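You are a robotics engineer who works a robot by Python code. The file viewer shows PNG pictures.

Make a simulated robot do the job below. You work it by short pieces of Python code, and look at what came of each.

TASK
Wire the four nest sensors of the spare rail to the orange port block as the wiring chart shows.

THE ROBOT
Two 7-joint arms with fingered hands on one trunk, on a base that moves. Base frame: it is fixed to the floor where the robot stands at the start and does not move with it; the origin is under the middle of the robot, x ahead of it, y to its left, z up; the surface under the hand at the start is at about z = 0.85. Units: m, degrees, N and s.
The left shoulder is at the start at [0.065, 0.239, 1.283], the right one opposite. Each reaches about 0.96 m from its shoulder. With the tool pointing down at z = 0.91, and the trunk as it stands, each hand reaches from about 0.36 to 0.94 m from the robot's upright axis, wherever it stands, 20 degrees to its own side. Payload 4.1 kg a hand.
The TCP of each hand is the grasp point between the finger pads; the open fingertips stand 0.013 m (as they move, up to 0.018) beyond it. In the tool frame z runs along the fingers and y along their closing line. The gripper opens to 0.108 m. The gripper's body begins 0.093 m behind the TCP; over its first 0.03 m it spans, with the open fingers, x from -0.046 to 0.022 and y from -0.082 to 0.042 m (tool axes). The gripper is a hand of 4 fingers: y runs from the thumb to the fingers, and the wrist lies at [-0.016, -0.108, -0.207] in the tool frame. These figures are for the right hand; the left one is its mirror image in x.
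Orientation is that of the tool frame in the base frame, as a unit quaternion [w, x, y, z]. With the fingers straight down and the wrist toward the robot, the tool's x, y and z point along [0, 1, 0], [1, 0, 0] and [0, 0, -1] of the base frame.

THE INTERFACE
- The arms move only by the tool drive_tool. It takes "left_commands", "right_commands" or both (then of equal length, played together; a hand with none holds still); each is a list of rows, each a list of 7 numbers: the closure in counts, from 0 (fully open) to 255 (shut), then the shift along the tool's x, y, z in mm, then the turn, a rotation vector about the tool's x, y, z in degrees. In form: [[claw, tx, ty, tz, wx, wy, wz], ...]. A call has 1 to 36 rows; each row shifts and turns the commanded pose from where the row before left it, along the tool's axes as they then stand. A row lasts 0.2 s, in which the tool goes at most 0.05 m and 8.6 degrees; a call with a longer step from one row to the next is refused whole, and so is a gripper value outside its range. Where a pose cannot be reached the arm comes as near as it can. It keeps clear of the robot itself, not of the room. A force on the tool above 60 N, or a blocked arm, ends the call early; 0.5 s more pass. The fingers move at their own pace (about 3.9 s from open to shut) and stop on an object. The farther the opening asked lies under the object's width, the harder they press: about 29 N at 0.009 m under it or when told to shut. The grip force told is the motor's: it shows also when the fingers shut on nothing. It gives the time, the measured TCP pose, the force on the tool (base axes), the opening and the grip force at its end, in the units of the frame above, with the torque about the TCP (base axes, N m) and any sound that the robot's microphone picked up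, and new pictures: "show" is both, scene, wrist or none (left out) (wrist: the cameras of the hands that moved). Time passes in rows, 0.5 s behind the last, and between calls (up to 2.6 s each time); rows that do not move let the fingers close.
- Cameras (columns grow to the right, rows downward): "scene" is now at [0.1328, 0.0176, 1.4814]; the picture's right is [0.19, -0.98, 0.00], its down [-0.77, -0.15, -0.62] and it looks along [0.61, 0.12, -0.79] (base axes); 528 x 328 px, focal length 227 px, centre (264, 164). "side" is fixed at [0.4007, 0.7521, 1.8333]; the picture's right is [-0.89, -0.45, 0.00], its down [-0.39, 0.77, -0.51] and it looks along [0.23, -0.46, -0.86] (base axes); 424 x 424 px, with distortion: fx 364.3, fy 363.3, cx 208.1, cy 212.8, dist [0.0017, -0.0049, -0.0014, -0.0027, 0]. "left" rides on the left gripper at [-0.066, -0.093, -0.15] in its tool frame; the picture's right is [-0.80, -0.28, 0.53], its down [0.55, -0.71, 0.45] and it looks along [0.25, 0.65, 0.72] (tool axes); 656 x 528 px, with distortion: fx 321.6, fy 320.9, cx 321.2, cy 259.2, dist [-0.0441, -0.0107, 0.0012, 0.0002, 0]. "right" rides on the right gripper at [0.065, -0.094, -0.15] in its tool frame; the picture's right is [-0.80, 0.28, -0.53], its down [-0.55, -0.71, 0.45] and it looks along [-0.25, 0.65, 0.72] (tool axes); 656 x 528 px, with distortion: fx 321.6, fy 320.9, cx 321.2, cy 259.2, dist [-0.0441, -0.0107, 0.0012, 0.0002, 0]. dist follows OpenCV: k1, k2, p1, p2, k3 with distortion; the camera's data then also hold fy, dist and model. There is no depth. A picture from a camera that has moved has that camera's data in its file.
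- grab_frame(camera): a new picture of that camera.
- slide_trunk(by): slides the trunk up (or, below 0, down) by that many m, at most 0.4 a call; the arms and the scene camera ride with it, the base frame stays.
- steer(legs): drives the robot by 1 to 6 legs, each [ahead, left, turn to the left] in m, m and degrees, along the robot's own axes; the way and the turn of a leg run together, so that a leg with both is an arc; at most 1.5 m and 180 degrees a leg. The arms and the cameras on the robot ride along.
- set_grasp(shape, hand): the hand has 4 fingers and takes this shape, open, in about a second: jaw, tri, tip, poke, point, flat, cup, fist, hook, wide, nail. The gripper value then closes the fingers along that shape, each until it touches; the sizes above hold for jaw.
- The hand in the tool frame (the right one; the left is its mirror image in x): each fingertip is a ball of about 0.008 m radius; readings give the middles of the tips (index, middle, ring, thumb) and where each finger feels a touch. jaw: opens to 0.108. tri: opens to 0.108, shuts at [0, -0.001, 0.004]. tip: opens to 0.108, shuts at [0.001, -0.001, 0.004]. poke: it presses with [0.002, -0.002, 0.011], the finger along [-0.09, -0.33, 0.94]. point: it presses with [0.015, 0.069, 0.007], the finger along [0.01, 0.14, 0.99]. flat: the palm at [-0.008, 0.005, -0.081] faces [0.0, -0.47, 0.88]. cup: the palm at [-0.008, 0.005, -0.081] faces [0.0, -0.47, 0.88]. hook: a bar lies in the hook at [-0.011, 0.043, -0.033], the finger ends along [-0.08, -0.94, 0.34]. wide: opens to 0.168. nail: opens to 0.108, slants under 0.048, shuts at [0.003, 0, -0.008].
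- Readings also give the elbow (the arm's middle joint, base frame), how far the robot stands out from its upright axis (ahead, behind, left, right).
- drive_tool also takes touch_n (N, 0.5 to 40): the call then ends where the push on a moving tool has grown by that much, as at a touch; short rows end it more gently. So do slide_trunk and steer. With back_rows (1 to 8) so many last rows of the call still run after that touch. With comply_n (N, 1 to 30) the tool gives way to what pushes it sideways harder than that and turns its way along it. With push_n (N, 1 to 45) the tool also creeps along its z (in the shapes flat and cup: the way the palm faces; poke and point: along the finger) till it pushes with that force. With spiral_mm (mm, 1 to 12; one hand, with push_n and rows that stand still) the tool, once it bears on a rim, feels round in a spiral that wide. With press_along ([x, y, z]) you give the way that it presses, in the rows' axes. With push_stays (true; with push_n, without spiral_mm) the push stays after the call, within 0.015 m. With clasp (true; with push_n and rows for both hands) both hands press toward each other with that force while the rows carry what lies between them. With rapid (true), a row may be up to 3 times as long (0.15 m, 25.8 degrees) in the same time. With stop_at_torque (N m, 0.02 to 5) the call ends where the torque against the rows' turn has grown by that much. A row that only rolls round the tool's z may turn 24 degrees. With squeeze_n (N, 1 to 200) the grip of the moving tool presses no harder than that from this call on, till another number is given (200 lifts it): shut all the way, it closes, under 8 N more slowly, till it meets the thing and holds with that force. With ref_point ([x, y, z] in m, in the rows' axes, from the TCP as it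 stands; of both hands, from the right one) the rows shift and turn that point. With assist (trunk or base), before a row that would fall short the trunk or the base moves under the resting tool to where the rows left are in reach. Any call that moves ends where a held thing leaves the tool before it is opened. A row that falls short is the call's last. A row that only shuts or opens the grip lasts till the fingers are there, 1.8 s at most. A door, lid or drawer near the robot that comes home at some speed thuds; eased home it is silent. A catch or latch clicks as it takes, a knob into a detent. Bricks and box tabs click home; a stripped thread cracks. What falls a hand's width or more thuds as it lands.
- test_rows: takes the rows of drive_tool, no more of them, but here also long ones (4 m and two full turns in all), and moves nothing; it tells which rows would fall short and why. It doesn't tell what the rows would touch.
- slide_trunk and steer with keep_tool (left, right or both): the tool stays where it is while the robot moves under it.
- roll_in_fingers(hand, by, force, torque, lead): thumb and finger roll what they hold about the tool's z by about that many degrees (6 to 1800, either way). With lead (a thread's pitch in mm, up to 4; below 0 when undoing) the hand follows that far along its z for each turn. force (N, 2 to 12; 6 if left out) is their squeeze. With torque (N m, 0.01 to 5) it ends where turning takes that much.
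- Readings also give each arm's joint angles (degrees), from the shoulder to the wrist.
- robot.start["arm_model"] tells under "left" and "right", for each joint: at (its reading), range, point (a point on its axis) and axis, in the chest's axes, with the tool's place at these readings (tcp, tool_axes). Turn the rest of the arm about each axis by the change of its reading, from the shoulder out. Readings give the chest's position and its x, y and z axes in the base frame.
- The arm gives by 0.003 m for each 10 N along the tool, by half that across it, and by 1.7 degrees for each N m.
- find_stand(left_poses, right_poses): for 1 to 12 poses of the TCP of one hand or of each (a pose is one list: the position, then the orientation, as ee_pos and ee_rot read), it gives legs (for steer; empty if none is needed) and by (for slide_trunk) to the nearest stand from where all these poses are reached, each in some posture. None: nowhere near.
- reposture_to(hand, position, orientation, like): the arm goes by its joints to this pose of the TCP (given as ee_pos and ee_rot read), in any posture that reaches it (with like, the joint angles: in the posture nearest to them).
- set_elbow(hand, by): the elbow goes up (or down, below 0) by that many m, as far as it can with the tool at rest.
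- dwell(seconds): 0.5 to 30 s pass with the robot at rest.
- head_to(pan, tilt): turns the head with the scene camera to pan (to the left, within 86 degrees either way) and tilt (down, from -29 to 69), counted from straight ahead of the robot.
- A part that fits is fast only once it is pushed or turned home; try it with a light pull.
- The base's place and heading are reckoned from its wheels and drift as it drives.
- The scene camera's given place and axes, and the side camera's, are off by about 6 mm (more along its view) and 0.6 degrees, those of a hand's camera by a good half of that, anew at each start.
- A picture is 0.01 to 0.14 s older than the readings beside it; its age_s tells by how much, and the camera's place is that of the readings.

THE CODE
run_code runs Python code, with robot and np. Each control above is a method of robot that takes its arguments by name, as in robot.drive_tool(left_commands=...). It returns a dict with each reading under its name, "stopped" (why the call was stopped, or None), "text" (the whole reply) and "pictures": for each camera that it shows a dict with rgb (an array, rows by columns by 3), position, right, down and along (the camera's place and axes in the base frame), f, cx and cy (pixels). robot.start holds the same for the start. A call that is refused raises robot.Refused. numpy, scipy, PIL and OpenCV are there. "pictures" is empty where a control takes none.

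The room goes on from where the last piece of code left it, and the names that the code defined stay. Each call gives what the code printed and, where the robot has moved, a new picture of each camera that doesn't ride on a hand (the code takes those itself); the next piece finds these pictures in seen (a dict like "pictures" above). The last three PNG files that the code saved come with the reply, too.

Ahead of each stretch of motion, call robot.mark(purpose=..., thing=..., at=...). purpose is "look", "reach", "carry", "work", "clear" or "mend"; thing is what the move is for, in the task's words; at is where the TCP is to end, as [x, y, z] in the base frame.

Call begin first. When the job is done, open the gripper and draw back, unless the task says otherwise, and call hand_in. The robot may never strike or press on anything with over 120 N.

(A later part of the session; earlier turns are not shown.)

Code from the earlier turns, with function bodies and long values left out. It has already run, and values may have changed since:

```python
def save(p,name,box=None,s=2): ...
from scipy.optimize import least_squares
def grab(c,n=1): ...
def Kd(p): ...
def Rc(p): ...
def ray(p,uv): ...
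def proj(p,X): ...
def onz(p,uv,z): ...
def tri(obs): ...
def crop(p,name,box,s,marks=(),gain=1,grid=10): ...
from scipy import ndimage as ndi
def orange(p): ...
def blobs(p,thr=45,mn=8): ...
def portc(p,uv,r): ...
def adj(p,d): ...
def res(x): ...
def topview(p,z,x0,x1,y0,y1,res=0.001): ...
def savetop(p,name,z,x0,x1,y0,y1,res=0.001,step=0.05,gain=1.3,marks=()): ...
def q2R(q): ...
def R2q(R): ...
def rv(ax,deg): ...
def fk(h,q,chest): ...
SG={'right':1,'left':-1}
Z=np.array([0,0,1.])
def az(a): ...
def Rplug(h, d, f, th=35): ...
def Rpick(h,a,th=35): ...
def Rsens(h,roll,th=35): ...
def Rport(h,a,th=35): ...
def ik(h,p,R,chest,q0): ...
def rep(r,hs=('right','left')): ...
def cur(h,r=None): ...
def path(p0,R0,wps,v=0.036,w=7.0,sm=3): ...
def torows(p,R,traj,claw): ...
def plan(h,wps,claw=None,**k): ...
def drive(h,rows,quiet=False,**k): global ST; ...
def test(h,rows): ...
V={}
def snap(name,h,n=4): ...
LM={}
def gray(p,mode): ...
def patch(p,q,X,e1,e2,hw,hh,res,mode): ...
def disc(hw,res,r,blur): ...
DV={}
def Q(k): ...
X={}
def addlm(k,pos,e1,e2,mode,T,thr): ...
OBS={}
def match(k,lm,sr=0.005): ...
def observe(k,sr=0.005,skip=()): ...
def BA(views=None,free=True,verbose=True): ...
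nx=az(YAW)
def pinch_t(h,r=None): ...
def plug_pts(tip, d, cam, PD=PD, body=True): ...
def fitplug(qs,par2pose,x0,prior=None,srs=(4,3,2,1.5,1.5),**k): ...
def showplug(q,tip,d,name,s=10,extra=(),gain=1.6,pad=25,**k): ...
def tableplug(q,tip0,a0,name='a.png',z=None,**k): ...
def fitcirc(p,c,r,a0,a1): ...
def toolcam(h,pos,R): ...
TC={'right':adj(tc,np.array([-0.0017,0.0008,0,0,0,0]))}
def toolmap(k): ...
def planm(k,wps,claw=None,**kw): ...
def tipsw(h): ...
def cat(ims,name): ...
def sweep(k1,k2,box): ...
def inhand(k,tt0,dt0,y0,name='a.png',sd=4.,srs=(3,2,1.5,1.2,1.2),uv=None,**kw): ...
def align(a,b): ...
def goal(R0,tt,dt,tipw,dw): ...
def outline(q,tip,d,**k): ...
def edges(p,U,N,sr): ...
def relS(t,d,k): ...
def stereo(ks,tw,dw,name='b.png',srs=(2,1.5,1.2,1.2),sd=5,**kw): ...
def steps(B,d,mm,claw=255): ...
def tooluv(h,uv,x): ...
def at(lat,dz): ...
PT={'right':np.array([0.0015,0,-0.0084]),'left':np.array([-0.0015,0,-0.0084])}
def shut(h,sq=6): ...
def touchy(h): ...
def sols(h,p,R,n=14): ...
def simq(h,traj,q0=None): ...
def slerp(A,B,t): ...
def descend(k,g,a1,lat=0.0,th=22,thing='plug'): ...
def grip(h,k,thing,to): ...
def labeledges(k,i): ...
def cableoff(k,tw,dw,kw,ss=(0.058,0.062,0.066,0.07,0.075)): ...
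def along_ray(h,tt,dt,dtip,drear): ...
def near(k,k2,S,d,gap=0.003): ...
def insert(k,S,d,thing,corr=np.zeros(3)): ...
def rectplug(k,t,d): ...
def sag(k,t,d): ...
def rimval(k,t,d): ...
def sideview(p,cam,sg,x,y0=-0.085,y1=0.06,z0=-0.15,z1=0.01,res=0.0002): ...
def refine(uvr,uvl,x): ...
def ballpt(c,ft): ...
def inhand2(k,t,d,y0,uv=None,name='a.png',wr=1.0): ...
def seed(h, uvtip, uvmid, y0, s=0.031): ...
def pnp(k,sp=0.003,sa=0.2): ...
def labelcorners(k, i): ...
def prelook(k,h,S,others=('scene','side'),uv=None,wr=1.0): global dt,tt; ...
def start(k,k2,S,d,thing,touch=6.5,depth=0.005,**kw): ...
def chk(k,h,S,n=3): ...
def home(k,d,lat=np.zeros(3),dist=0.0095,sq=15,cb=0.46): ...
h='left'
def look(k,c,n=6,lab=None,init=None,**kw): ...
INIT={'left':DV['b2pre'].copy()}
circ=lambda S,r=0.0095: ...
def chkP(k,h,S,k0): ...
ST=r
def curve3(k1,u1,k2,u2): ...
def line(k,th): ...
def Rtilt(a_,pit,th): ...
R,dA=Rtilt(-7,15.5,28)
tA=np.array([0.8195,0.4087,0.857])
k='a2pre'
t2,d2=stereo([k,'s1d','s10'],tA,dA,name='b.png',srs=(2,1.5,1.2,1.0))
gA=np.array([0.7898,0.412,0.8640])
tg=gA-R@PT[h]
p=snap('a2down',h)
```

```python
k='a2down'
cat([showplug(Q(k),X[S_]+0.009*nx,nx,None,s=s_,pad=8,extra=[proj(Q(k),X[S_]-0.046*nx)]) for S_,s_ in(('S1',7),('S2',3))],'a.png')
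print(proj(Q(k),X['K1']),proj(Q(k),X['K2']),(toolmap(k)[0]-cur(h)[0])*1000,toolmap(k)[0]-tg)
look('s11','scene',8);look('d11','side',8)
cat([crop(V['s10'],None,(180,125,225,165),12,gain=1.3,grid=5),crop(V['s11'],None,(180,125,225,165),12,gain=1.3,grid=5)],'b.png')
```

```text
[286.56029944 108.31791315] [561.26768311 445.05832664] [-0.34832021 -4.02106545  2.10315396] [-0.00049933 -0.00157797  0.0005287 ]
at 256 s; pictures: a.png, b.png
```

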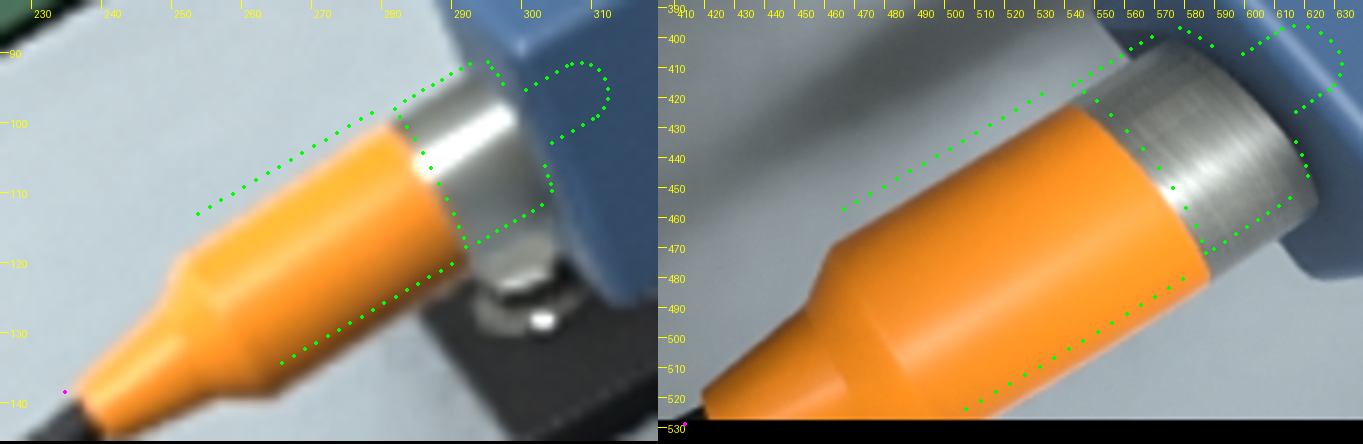

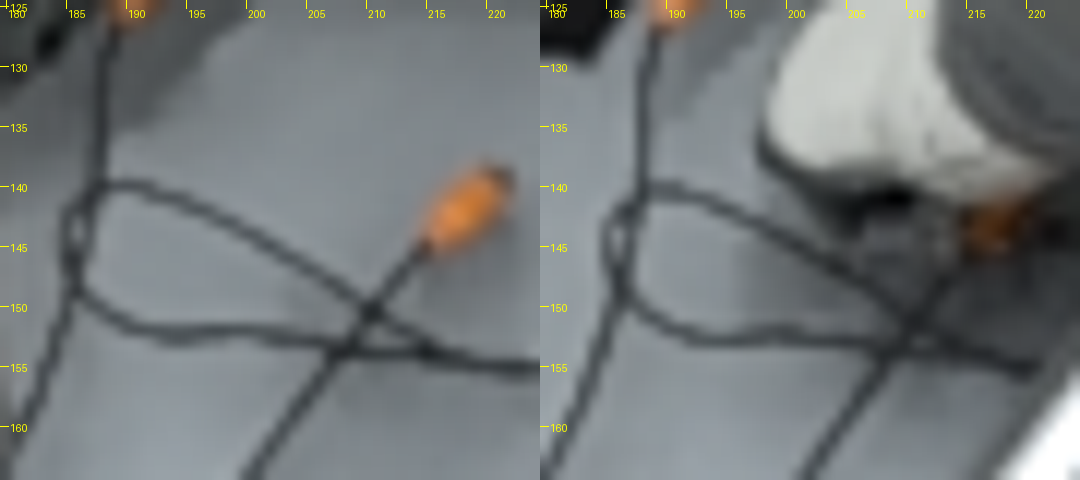

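```python
a,B=cur(h);drive(h,steps(B,-Z,[1.3],196)+[[255,0,0,0,0,0,0]]*3,squeeze_n=7);tipsw(h)
p=snap('a2grip',h);box=(285,260,385,360);im1=crop(p,None,box,6,gain=1.7)
if ST[h+'_width']>0.008 and ST.get(h+'_touch'):
    robot.mark(purpose='carry',thing='nest 1 cable plug to port 5',at=list(map(float,X['P5']+0.05*Z)))
    a,B=cur(h);drive(h,steps(B,Z,[2,3,5,8,8,6]));tipsw(h)
    p=look('a2lift',h);cat([im1,crop(p,None,box,6,gain=1.7)],'b.png')
else: im1.save('b.png')
```

```text
t 258.1 stopped None
left pos [0.7914, 0.4128, 0.8527] rot [0.109, 0.058, 0.992, -0.009] F [0.4, -0.6, -0.2] T [-0.02, 0.03, -0.03] w 0.0093 gf 6.7
   tips [-0.0023, 0.012, -0.008] [-0.0007, -0.0131, -0.0088] q [28.6, 9.1, -16.2, 80.2, -21.7, -100.5, 102.1] elb [0.3974, 0.3827, 0.9685]
   left_mean force : [0.33, -0.05, 0.13]
   left_touch : [[-0.0024, 0.0068, -0.008], None, None, [-0.0025, -0.0073, -0.0101]]
   right_mean force : [0.31, 0.05, 0.15]
   left joints allow a turn about the tool's z of : [130.0, -100.0]
tips [[0.7933, 0.4247, 0.8609], [0.7886, 0.4, 0.8615]] touch [[0.7928, 0.4195, 0.861], None, None, [0.7908, 0.4056, 0.8631]]
t 259.7 stopped None
left pos [0.7912, 0.4134, 0.8849] rot [0.109, 0.058, 0.992, -0.01] F [0.1, 0.0, -0.3] T [-0.03, -0.02, 0.02] w 0.0093 gf 7.1
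   tips [-0.0023, 0.012, -0.008] [-0.0007, -0.0131, -0.0088] q [29.9, 9.2, -15.0, 83.6, -21.9, -104.4, 99.4] elb [0.406, 0.3852, 0.9728]
   left_touch : [[-0.002, 0.0063, -0.0083], None, None, [-0.0018, -0.0067, -0.0101]]
   left joints allow a turn about the tool's z of : [310.0, -100.0]
tips [[0.7931, 0.4253, 0.8931], [0.7884, 0.4006, 0.8937]] touch [[0.7921, 0.4197, 0.8934], None, None, [0.79, 0.4069, 0.8952]]
a2lift [0. 0. 0.] [0. 0. 0.] [] rms 0.00
at 260 s; pictures: scene, side, b.png
```

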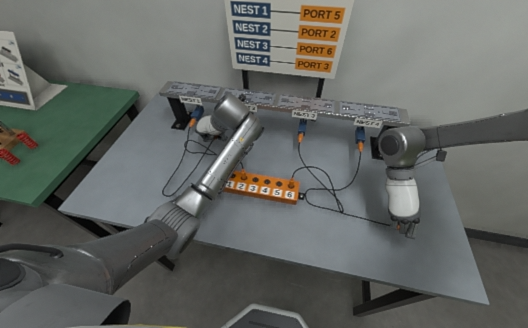

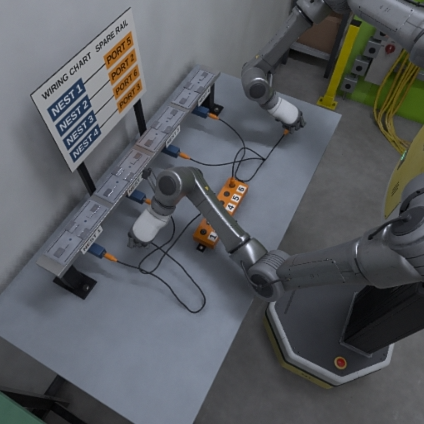

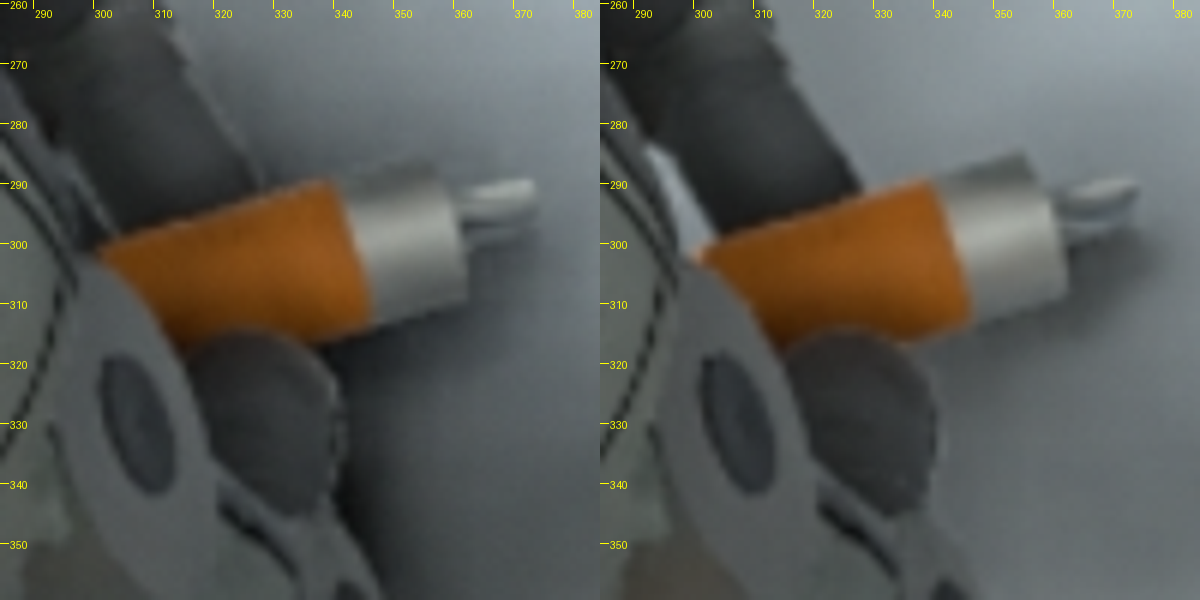

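```python
def seed(h,uvtip,uvmid,y0,pit=21.5):
    o,v=ray(TC[h],uvmid);c=o+v*(y0-o[1])/v[1];o,v2=ray(TC[h],uvtip)
    n=np.array([-SG[h]*np.sin(np.radians(pit)),0,np.cos(np.radians(pit))]);t=o+v2*((c-o)@n)/(v2@n);d=t-c;print('axis pt',c.round(4));return t,d/np.linalg.norm(d)
tt,dt=seed(h,(374.5,292.5),(322,307.5),0.0002,26);print(tt,dt);rimval('a2lift',tt,dt)
DV['a2lift']=DV['a1pre'].copy()
a,B=toolmap('a2lift');print(a-cur(h)[0])
tp,Rf=goal(Rport(h,-22,26),tt,dt,X['P5']+0.024*Z,-Z)
R2=Rtilt(-95,25,26)[0]
wps=[(np.array([0.765,0.385,0.96]),Rtilt(-35,15,26)[0]),(np.array([0.74,0.30,1.0]),R2),(np.array([0.685,0.195,1.0]),slerp(R2,Rf,0.6)),(np.array([0.648,0.163,0.97]),slerp(R2,Rf,0.95)),(tp,Rf,0.012)]
tr=path(a,B,wps,v=0.02,w=6.8);rows=torows(a,B,tr,255);test(h,rows);simq(h,tr)
HP={'cam':(TC['left']['position'],0.025),'thumbk':([0,-0.048,-0.008],0.012),'thenar':([0,-0.05,-0.07],0.025),'idxDIP':([-0.008,0.033,-0.02],0.009),'idxPIP':([-0.012,0.05,-0.04],0.01),'ringPIP':([0.03,0.035,-0.035],0.01),'wrist':([0.016,-0.108,-0.207],0.05),'tip':(tt,0.003)}
def dens(P,n=6): P=np.array(P,float);return np.vstack([np.linspace(P[i],P[i+1],n) for i in range(len(P)-1)])
OB={'P2':dens([X['P2'],[0.641,0.272,0.93],[0.657,0.284,0.955],[0.675,0.32,0.95],[0.69,0.38,0.915]]),'S2':dens([X['S2'],[0.79,0.313,0.92],[0.75,0.32,0.905]]),'P6':dens([X['P6'],X['P6']+0.05*Z,[0.635,0.11,0.975],[0.63,0.07,1.0],[0.61,0.02,0.97]]),'rail':dens([[0.853,0.5,1.0],[0.845,0.1,1.0]],40)}
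def clear(tr,HP,OB,lim=0.03):
    for n,(pt,r) in HP.items():
        P=np.array([p_+R_@np.array(pt) for p_,R_ in tr])
        for m,O in OB.items():
            D=np.linalg.norm(P[:,None]-O[None],axis=2).min(1)-r
            if D.min()<lim: print(n,m,'clear %.3f at row %d'%(D.min(),D.argmin()),P[D.argmin()].round(3))
clear(tr+[(tp-0.033*Z,Rf)],HP,OB)
```

```text
axis pt [-0.0035  0.0002 -0.0097]
[-0.03009023 -0.00105089  0.00325622] [-0.89799028 -0.0422817   0.43797912]
   rim -0.076 (less bias -0.126) model -0.094 res 0.037
[-4.90733889e-04 -6.67509707e-05  3.35903176e-03]
36 rows: every row is in reach
left fingertips at the last pose, as now bent (base frame): [[0.636, 0.147, 0.937], [0.601, 0.179, 0.97], [0.603, 0.181, 0.989], [0.645, 0.17, 0.937]]
   q [ 26.  51. -66. 122.   6. -14. -32.] elb,wr [[0.35, 0.62, 1.07], [0.52, 0.33, 1.04]] min elbow z 0.97
thumbk S2 clear 0.030 at row 2 [0.766 0.358 0.922]
idxDIP P6 clear 0.016 at row 36 [0.614 0.133 0.906]
idxPIP P6 clear 0.029 at row 29 [0.611 0.13  0.998]
ringPIP P6 clear 0.013 at row 36 [0.617 0.132 0.947]
at 260 s; pictures: scene, side
```

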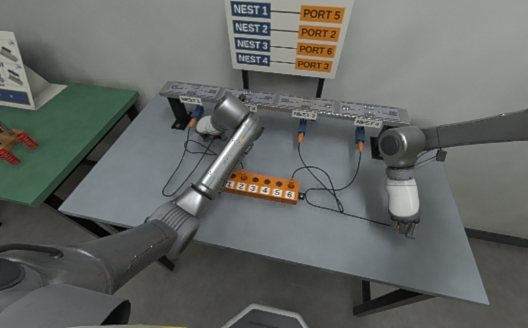

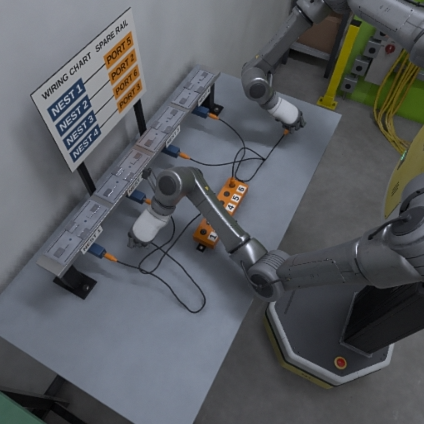

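```python
wm=(np.array([0.712,0.247,1.0]),slerp(R2,Rf,0.3))
drive(h,planm('a2lift',wps[:2]+[wm],v=0.02,w=6.8),squeeze_n=13);tipsw(h)
p=snap('a2mid',h);DV['a2mid']=DV['b2pre'].copy();crop(p,'c.png',(0,0,656,528),2,grid=50,gain=1.4)
look('s12','scene',6);look('d12','side',6);cat([crop(V['s12'],None,(160,90,320,220),4,gain=1.3,grid=0),crop(V['d12'],None,(90,160,250,320),4,gain=1.3,grid=0)],'b.png')
```

```text
t 264.5 stopped None
left pos [0.7136, 0.2479, 0.9972] rot [0.047, 0.864, 0.47, 0.174] F [0.0, 0.4, 0.1] T [-0.03, 0.01, 0.0] w 0.0092 gf 13.0
   tips [-0.0051, 0.0118, -0.0062] [-0.0018, -0.0125, -0.0091] q [24.4, 31.0, -35.7, 127.7, 12.1, -78.3, 19.1] elb [0.3662, 0.5172, 0.9916]
   left_touch : [[-0.0041, 0.0065, -0.0089], None, None, [-0.0031, -0.0058, -0.0101]]
   left joints allow a turn about the tool's z of : [280.0, -100.0]
tips [[0.7183, 0.2366, 1.0046], [0.6996, 0.2526, 1.0022]] touch [[0.7137, 0.2402, 1.0061], None, None, [0.704, 0.2477, 1.0044]]
at 265 s; pictures: scene, side, c.png, b.png
```

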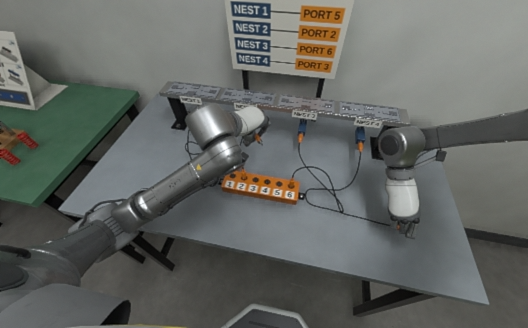

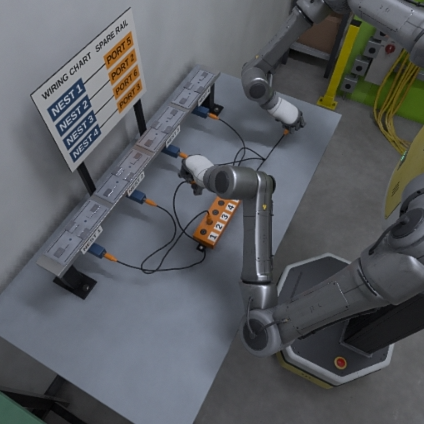

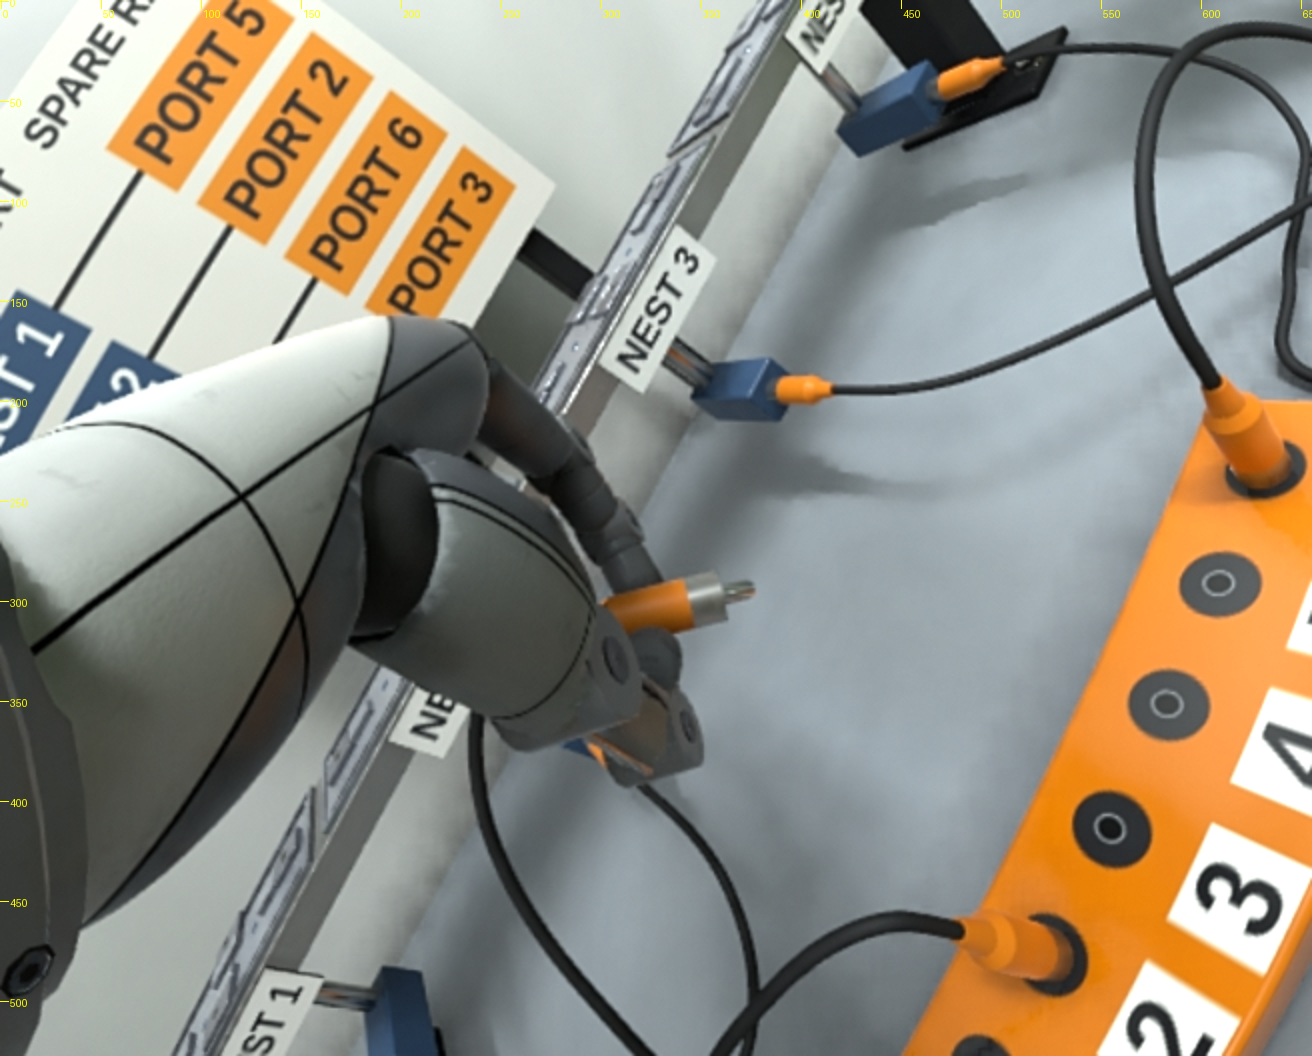

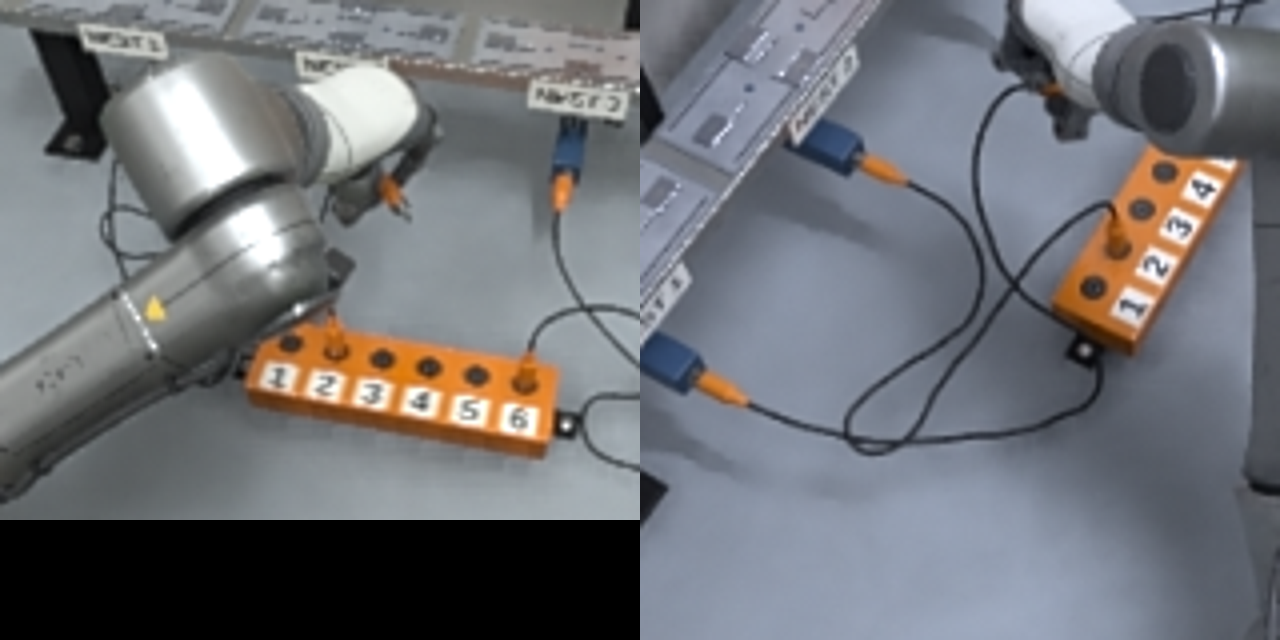

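```python
k='a2mid';observe(k,0.007);pnp(k);observe(k,0.004);pnp(k);print((toolmap(k)[0]-cur(h)[0])*1000)
tt,dt=seed(h,(377.3,293.7),(322,307),0.0003,26);rimval(k,tt,dt)
tt,dt=inhand(k,tt,dt,0.0003,sd=1,name='a.png',srs=(1.5,1.2,1.0));rimval(k,tt,dt)
a,B=toolmap(k);tw=a+B@tt;dw=B@dt
cat([showplug(Q(c),tw,dw,None,s=24,pad=7,gain=1.3,extra=[proj(Q(c),tw-s_*dw) for s_ in(0.055,0.065)]) for c in ('s12','d12')],'b.png')
```

```text
a2mid [-1.3 -0.9  1.6] [ 0.11 -0.23 -0.01] ['P3', 'P4', 'P5', 'LA3', 'LB3'] rms 0.04
a2mid [-1.3 -0.9  1.6] [ 0.11 -0.24 -0.01] ['P3', 'P4', 'P5', 'LA3', 'LB3'] rms 0.04
[-2.78782939 -1.7962426   1.78726058]
axis pt [-0.0037  0.0003 -0.01  ]
   rim -0.098 (less bias -0.148) model -0.074 res 0.036
in hand tip [-0.0302 -0.0022  0.0035] d [-0.898 -0.085  0.432] pitch 25.7 yaw -4.9 s 0.0290 axis off [-0.0007  0.0006 -0.0014] rms 0.22
   rim -0.091 (less bias -0.141) model -0.068 res 0.036
at 265 s; pictures: a.png, b.png
```

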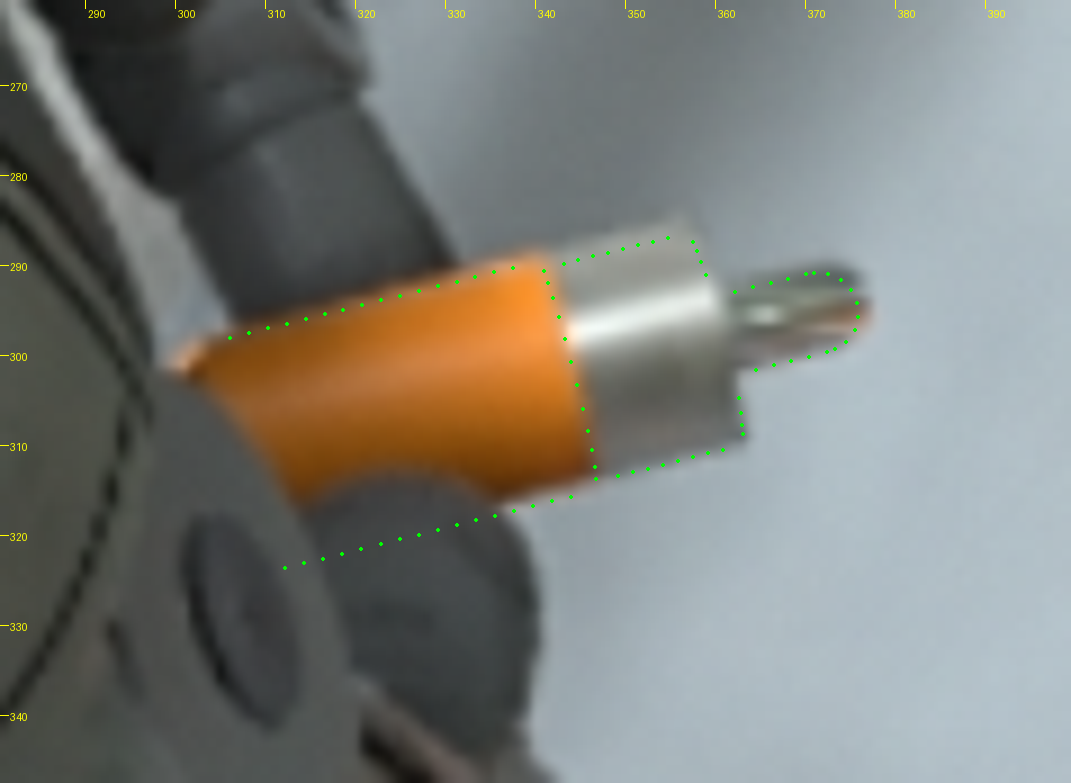

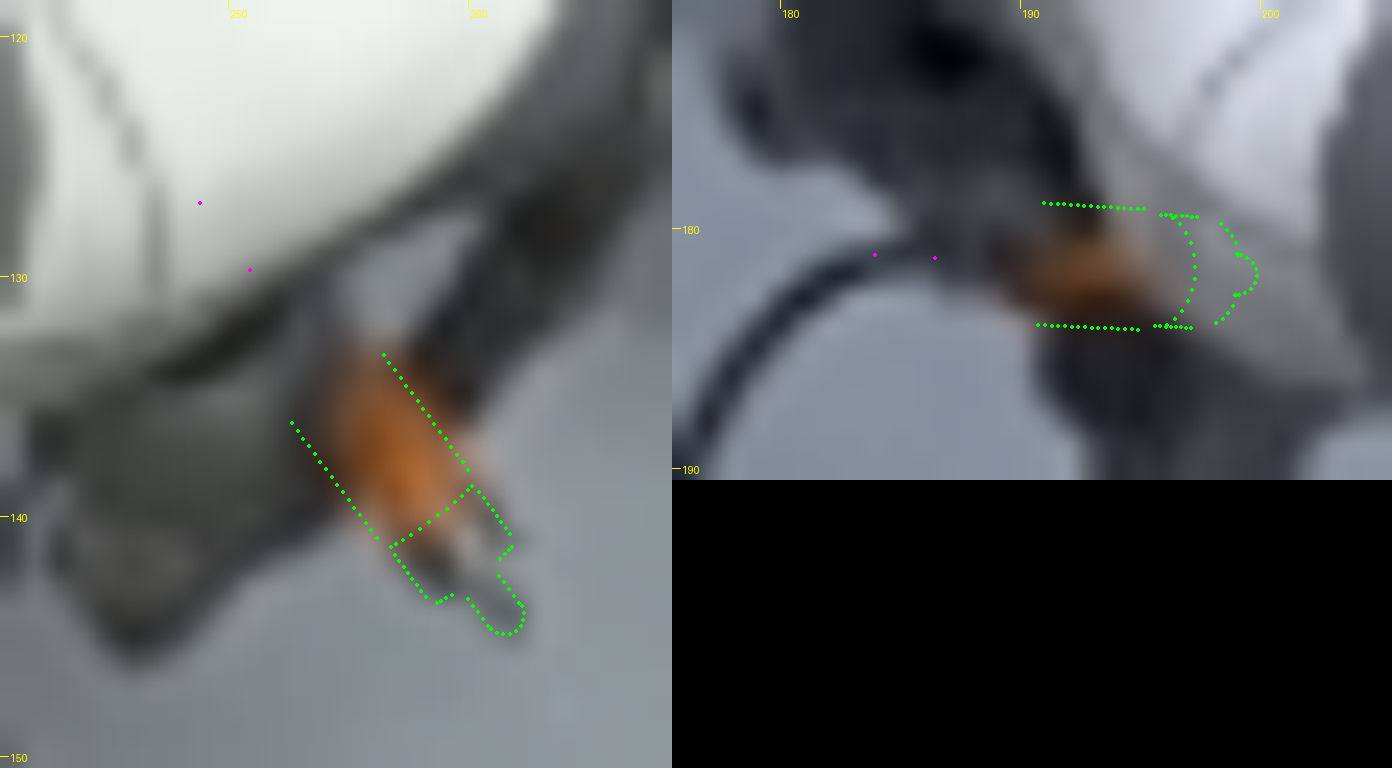

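```python
tt,dt=seed(h,(377.2,293.5),(322,307.6),0.0003,26)
tp,Rf=goal(Rport(h,-22,26),tt,dt,X['P5']+0.024*Z,-Z)
w2=[(np.array([0.685,0.195,1.0]),slerp(B,Rf,0.43)),(np.array([0.648,0.163,0.97]),slerp(B,Rf,0.93)),(tp,Rf,0.012)]
tr=path(a,B,w2,v=0.02,w=6.5);clear(tr+[(tp-0.033*Z,Rf)],HP,OB);print('cam end',tp-0.033*Z+Rf@TC[h]['position'],'thumbk',tp-0.033*Z+Rf@HP['thumbk'][0])
rows=torows(a,B,tr,255);t_=test(h,rows)
```

```text
axis pt [-0.0034  0.0003 -0.0095]
idxDIP P6 clear 0.017 at row 18 [0.614 0.133 0.909]
idxPIP P6 clear 0.030 at row 11 [0.611 0.131 0.999]
ringPIP P6 clear 0.014 at row 18 [0.617 0.133 0.949]
cam end [0.53434525 0.30062055 0.90729966] thumbk [0.65715949 0.20306341 0.90436537]
18 rows: every row is in reach
left fingertips at the last pose, as now bent (base frame): [[0.637, 0.149, 0.935], [0.602, 0.181, 0.971], [0.605, 0.184, 0.99], [0.645, 0.171, 0.937]]
at 265 s; pictures: scene, side
```

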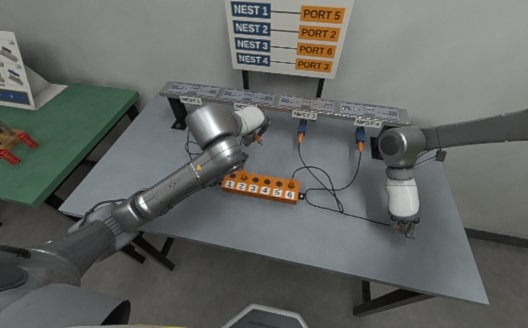

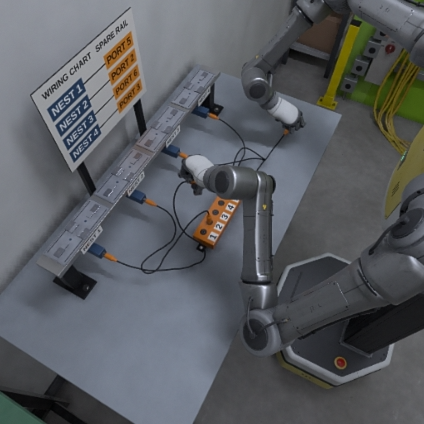

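```python
robot.mark(purpose='carry',thing='nest 1 cable plug to port 5',at=list(map(float,tp)))
drive(h,rows);tipsw(h)
INIT['left']=DV['b2pre'].copy()
p=look('p5a',h);crop(p,'c.png',(0,0,656,528),2,grid=0,gain=1.4)
k='p5a';a,B=toolmap(k);print((a-cur(h)[0])*1000);tw=a+B@tt;dw=B@dt;relS(tw,dw,'P5')
circ=lambda S,r=0.0095:[proj(Q(k),X[S]+r*az(t_)) for t_ in range(0,360,30)]+[proj(Q(k),X[S])]
showplug(Q(k),tw,dw,'a.png',s=8,pad=12,extra=circ('P5')+circ('P4'),gain=1.4)
look('p5as','scene',8);look('p5ad','side',8)
cat([showplug(Q(c),tw,dw,None,s=18,pad=12,gain=1.3,extra=[proj(Q(c),tw-s_*dw) for s_ in(0.055,0.065)]+[proj(Q(c),X['P5'])]) for c in ('p5as','p5ad')],'b.png')
```

```text
t 268.8 stopped None
left pos [0.6494, 0.157, 0.935] rot [0.128, 0.836, -0.14, 0.515] F [0.1, -0.2, -0.1] T [0.01, -0.01, -0.02] w 0.0087 gf 13.3
   tips [-0.0051, 0.0118, -0.0062] [-0.0018, -0.0125, -0.0091] q [25.5, 50.9, -65.3, 121.3, 6.0, -13.2, -31.8] elb [0.3429, 0.6162, 1.0609]
   left_touch : [[-0.0033, 0.0071, -0.0082], None, None, [-0.0029, -0.0054, -0.0095]]
   left joints allow a turn about the tool's z of : [200.0, -90.0]
tips [[0.6378, 0.1488, 0.934], [0.6457, 0.172, 0.9365]] touch [[0.6386, 0.1537, 0.9361], None, None, [0.6423, 0.1657, 0.9362]]
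p5a [-2.4  0.4  1.7] [-0.09 -0.21  0.  ] ['P4', 'N6', 'LA3', 'LB3'] rms 0.04
p5a [-2.4  0.5  1.7] [-0.1  -0.2   0.01] ['P4', 'N6', 'LA3', 'LB3'] rms 0.04
[-2.99259076  1.10390386  1.56033745]
tip rel P5 (along,left,up) mm [ 0.47  2.62 23.13] dir [-0.003  0.009 -1.   ]
at 269 s; pictures: scene, side, c.png, a.png, b.png
```

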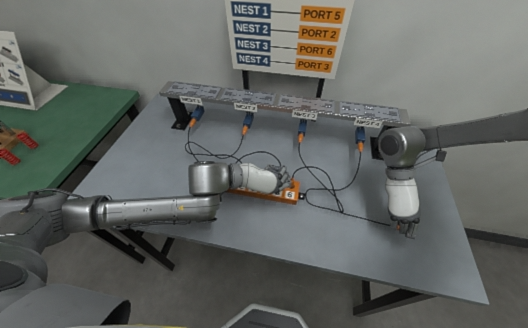

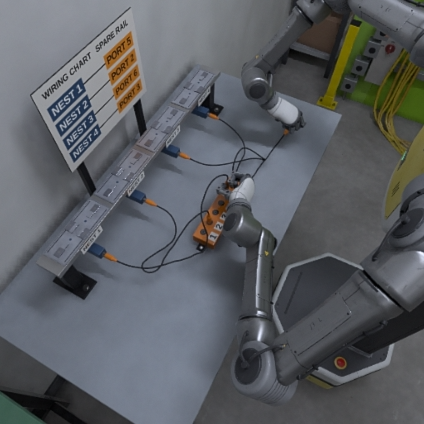

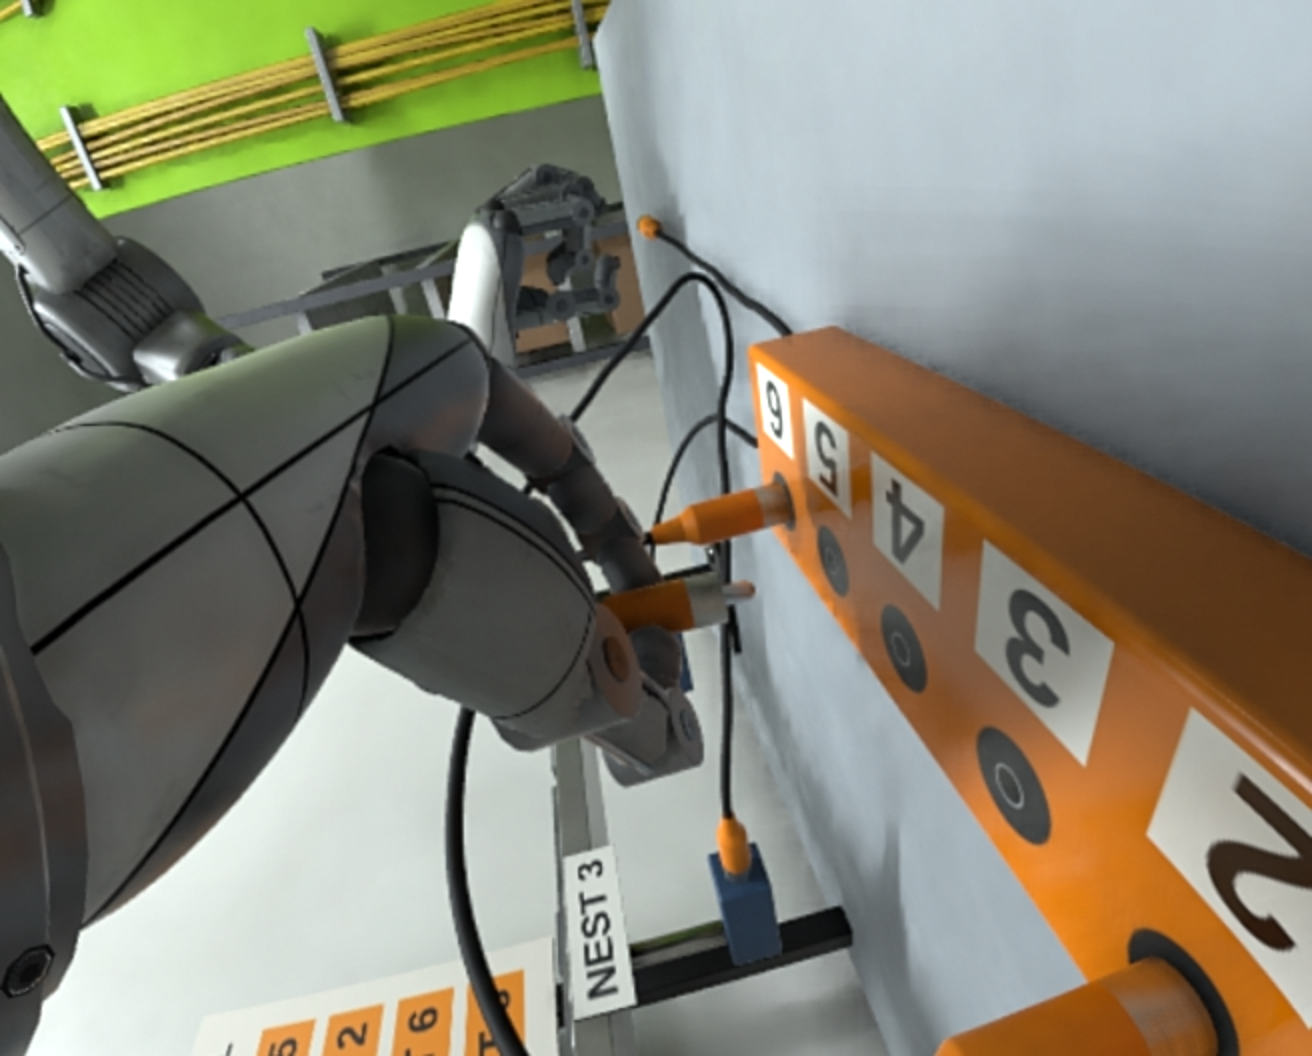

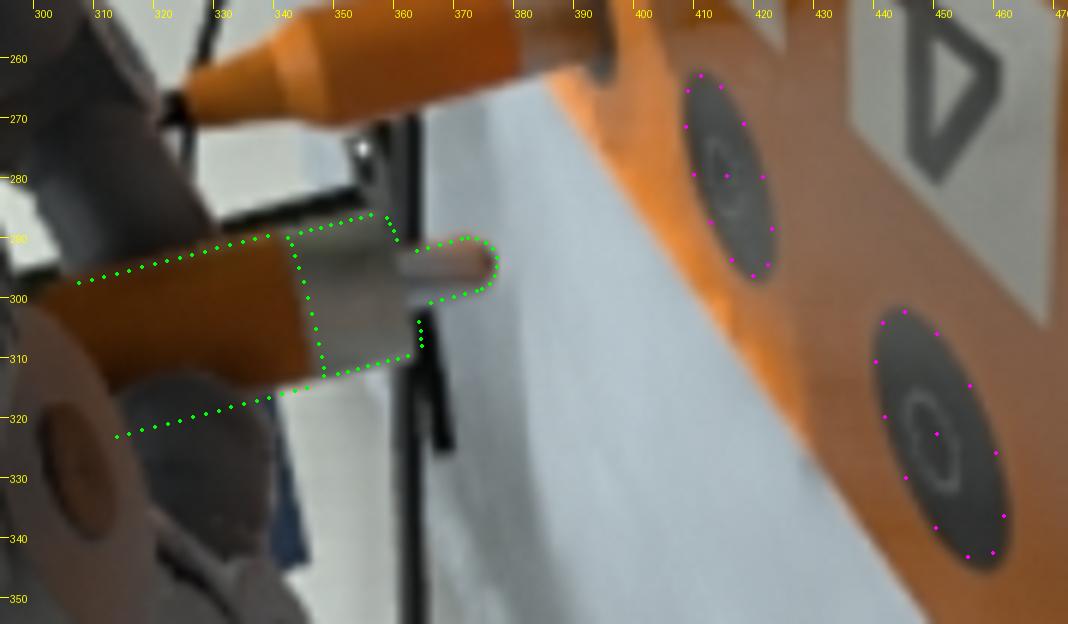

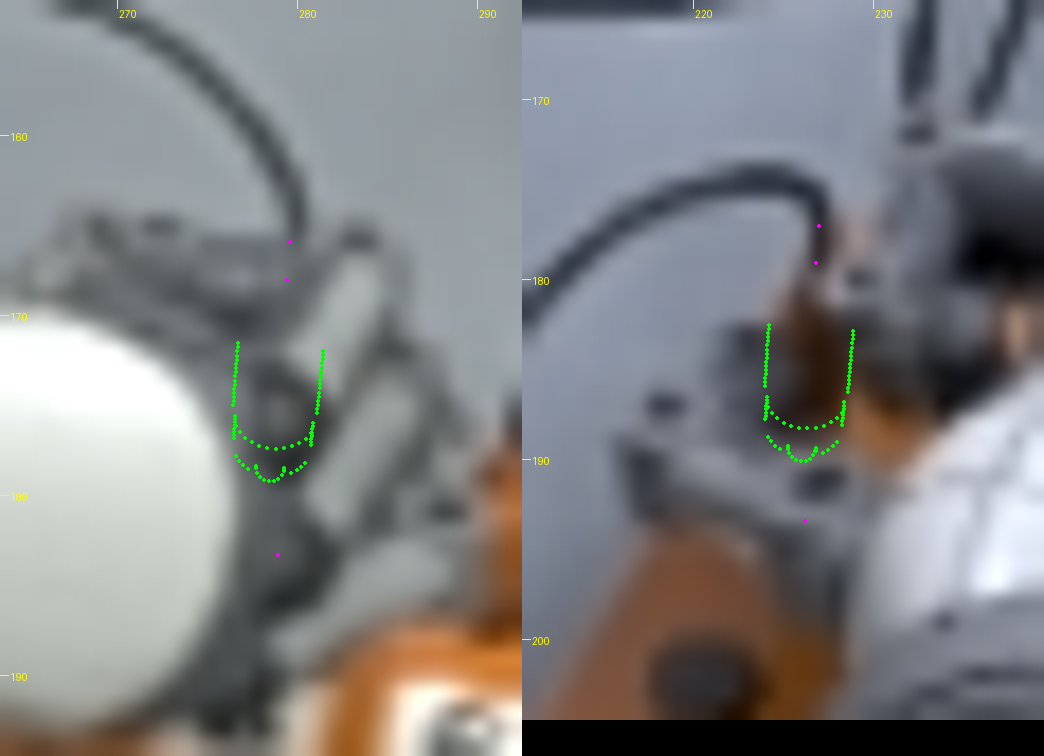

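```python
def discobs(k,names,sr=3):
    q=Q(k);im=np.asarray(V[k]['rgb'],np.float32);o=(im[...,0]-im[...,2])/(im.sum(2)+20)
    for S in names:
        x=np.array([0,0,10.]);th=np.arange(0,360,8)
        pts=lambda x:proj(q,np.array([X[S]+np.array([x[0],x[1],0])/1000+x[2]/1000*az(t_) for t_ in th]))
        for s_ in(sr,2,1.5):
            U=pts(x);t=np.roll(U,-1,0)-np.roll(U,1,0);t/=np.linalg.norm(t,axis=1,keepdims=True);N=np.c_[-t[:,1],t[:,0]];N*=np.sign(((U-U.mean(0))*N).sum(1))[:,None]
            ts=np.arange(-s_,s_+.01,.1);P=U[:,None]+ts[None,:,None]*N[:,None];pr=ndi.map_coordinates(o,[P[...,1],P[...,0]],order=3);g=ndi.gaussian_filter1d(pr,4,axis=1,order=1,mode='nearest');T=U+ts[g.argmax(1)][:,None]*N
            s=least_squares(lambda x:((pts(x)-T)*N).sum(1),x,loss='soft_l1',f_scale=0.3);x=s.x
        OBS.setdefault(k,{})[S]=proj(q,X[S]+np.array([x[0],x[1],0])/1000);print(S,x.round(2),OBS[k][S].round(2),'rms %.2f'%np.std(s.fun))
discobs(k,['P3','P4','P5'],5);pnp(k);discobs(k,['P3','P4','P5']);pnp(k)
a,B=toolmap(k);print((a-cur(h)[0])*1000,{a_:(proj(Q(k),X[a_])-OBS[k][a_]).round(2).tolist() for a_ in OBS[k]});tw=a+B@tt;dw=B@dt;relS(tw,dw,'P5')
showplug(Q(k),tw,dw,'a.png',s=8,pad=12,extra=circ('P5',0.01)+circ('P4',0.01)+circ('P3',0.01),gain=1.4)
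cableoff('p5as',tw,dw,k,ss=(0.066,0.07));cableoff('p5ad',tw,dw,k,ss=(0.056,0.06,0.064));rimval(k,tt,dt)
```

```text
P3 [0.31 0.43 9.62] [505.11 391.6 ] rms 0.36
P4 [0.09 0.17 9.54] [450.79 323.27] rms 0.31
P5 [-0.    0.39  9.42] [415.94 280.12] rms 0.28
p5a [-2.2 -0.1  2.4] [ 0.04 -0.19 -0.02] ['P4', 'N6', 'LA3', 'LB3', 'P3', 'P5'] rms 0.11
P3 [0.01 0.03 9.6 ] [505.11 391.6 ] rms 0.35
P4 [-0.11 -0.12  9.51] [450.79 323.26] rms 0.31
P5 [-0.07  0.17  9.41] [415.94 280.12] rms 0.27
p5a [-2.2 -0.1  2.4] [ 0.04 -0.19 -0.02] ['P4', 'N6', 'LA3', 'LB3', 'P3', 'P5'] rms 0.11
[-2.80150778  0.50565105  1.39642285] {'P4': [0.13, 0.34], 'N6': [0.09, -0.13], 'LA3': [-0.01, -0.01], 'LB3': [0.04, 0.05], 'P3': [-0.06, -0.09], 'P5': [-0.12, -0.04]}
tip rel P5 (along,left,up) mm [ 0.7   1.99 22.95] dir [-0.002  0.008 -1.   ]
p5as cable offset mm [0.07, -0.11] sensitivity 0.85
p5ad cable offset mm [0.36, 0.79, 0.52] sensitivity 0.25
   rim -0.037 (less bias -0.087) model -0.083 res 0.074
at 269 s; pictures: a.png
```

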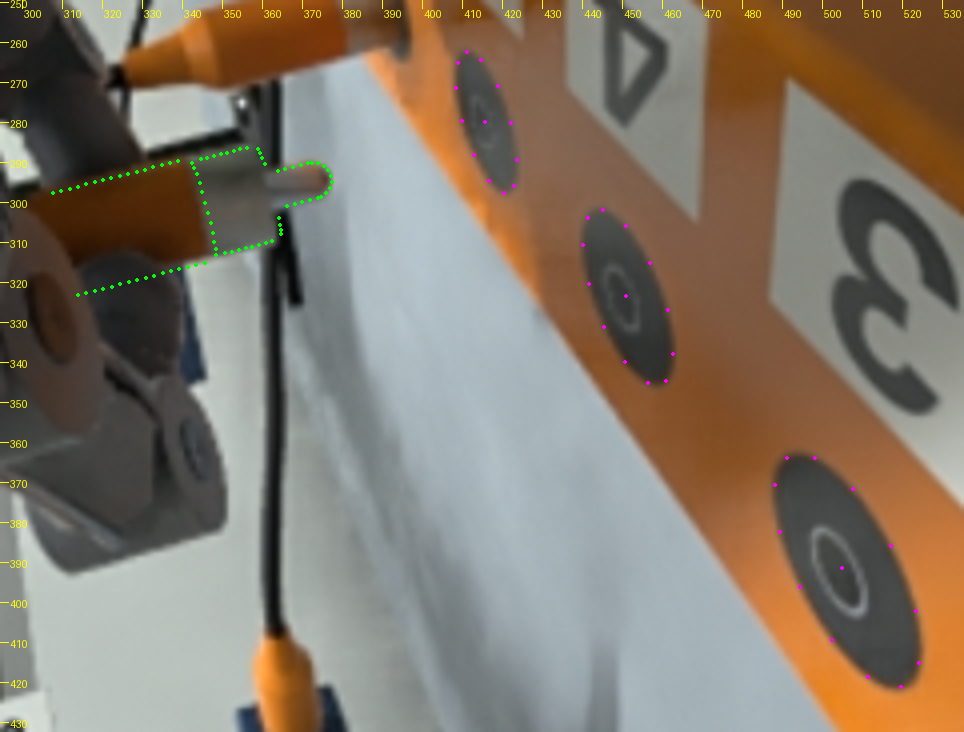

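```python
tp,R=goal(B,tt,dt,X['P5']+0.0035*Z,-Z)
drive(h,planm('p5a',[(tp,R)],v=0.007,sm=2))
k='p5b';snap(k,h,6);DV[k]=DV['p5a'].copy();observe(k,0.004,skip=[l for l in LM if l[0] in 'PN']);discobs(k,['P3','P4'],4);pnp(k);discobs(k,['P3','P4'],2);pnp(k)
a,B=toolmap(k);print((a-cur(h)[0])*1000);tw=a+B@tt;dw=B@dt;relS(tw,dw,'P5')
showplug(Q(k),tw,dw,'a.png',s=8,pad=12,extra=circ('P5',0.01)+circ('P4',0.01),gain=1.4)
```

```text
t 270.3 stopped None
left pos [0.6489, 0.154, 0.9166] rot [0.133, 0.835, -0.138, 0.516] F [0.1, -0.7, 0.1] T [-0.03, -0.01, 0.01] w 0.0095 gf 13.4
   tips [-0.0051, 0.0118, -0.0062] [-0.0015, -0.0124, -0.0101] q [23.7, 49.3, -65.1, 118.6, 5.1, -11.0, -32.9] elb [0.336, 0.6102, 1.0469]
   left_touch : [[-0.0034, 0.0074, -0.0091], None, None, [-0.0036, -0.0059, -0.0097]]
   left joints allow a turn about the tool's z of : [200.0, -90.0]
P3 [ 2.04 -0.14  9.51] [455.7  412.65] rms 0.38
P4 [ 2.19 -0.17  9.7 ] [412.23 338.83] rms 0.16
p5b [-3.  -1.6  1.2] [-0.02 -0.29  0.18] ['LA3', 'LB3', 'P3', 'P4'] rms 0.05
P3 [-0.06  0.02  9.49] [455.7  412.63] rms 0.43
P4 [ 0.06 -0.03  9.67] [412.23 338.82] rms 0.19
p5b [-3.  -1.6  1.2] [-0.02 -0.3   0.18] ['LA3', 'LB3', 'P3', 'P4'] rms 0.05
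[-3.67119174  2.53352142  1.14950717]
tip rel P5 (along,left,up) mm [-0.67  0.75  4.29] dir [-0.003  0.001 -1.   ]
at 270 s; pictures: scene, side, a.png
```

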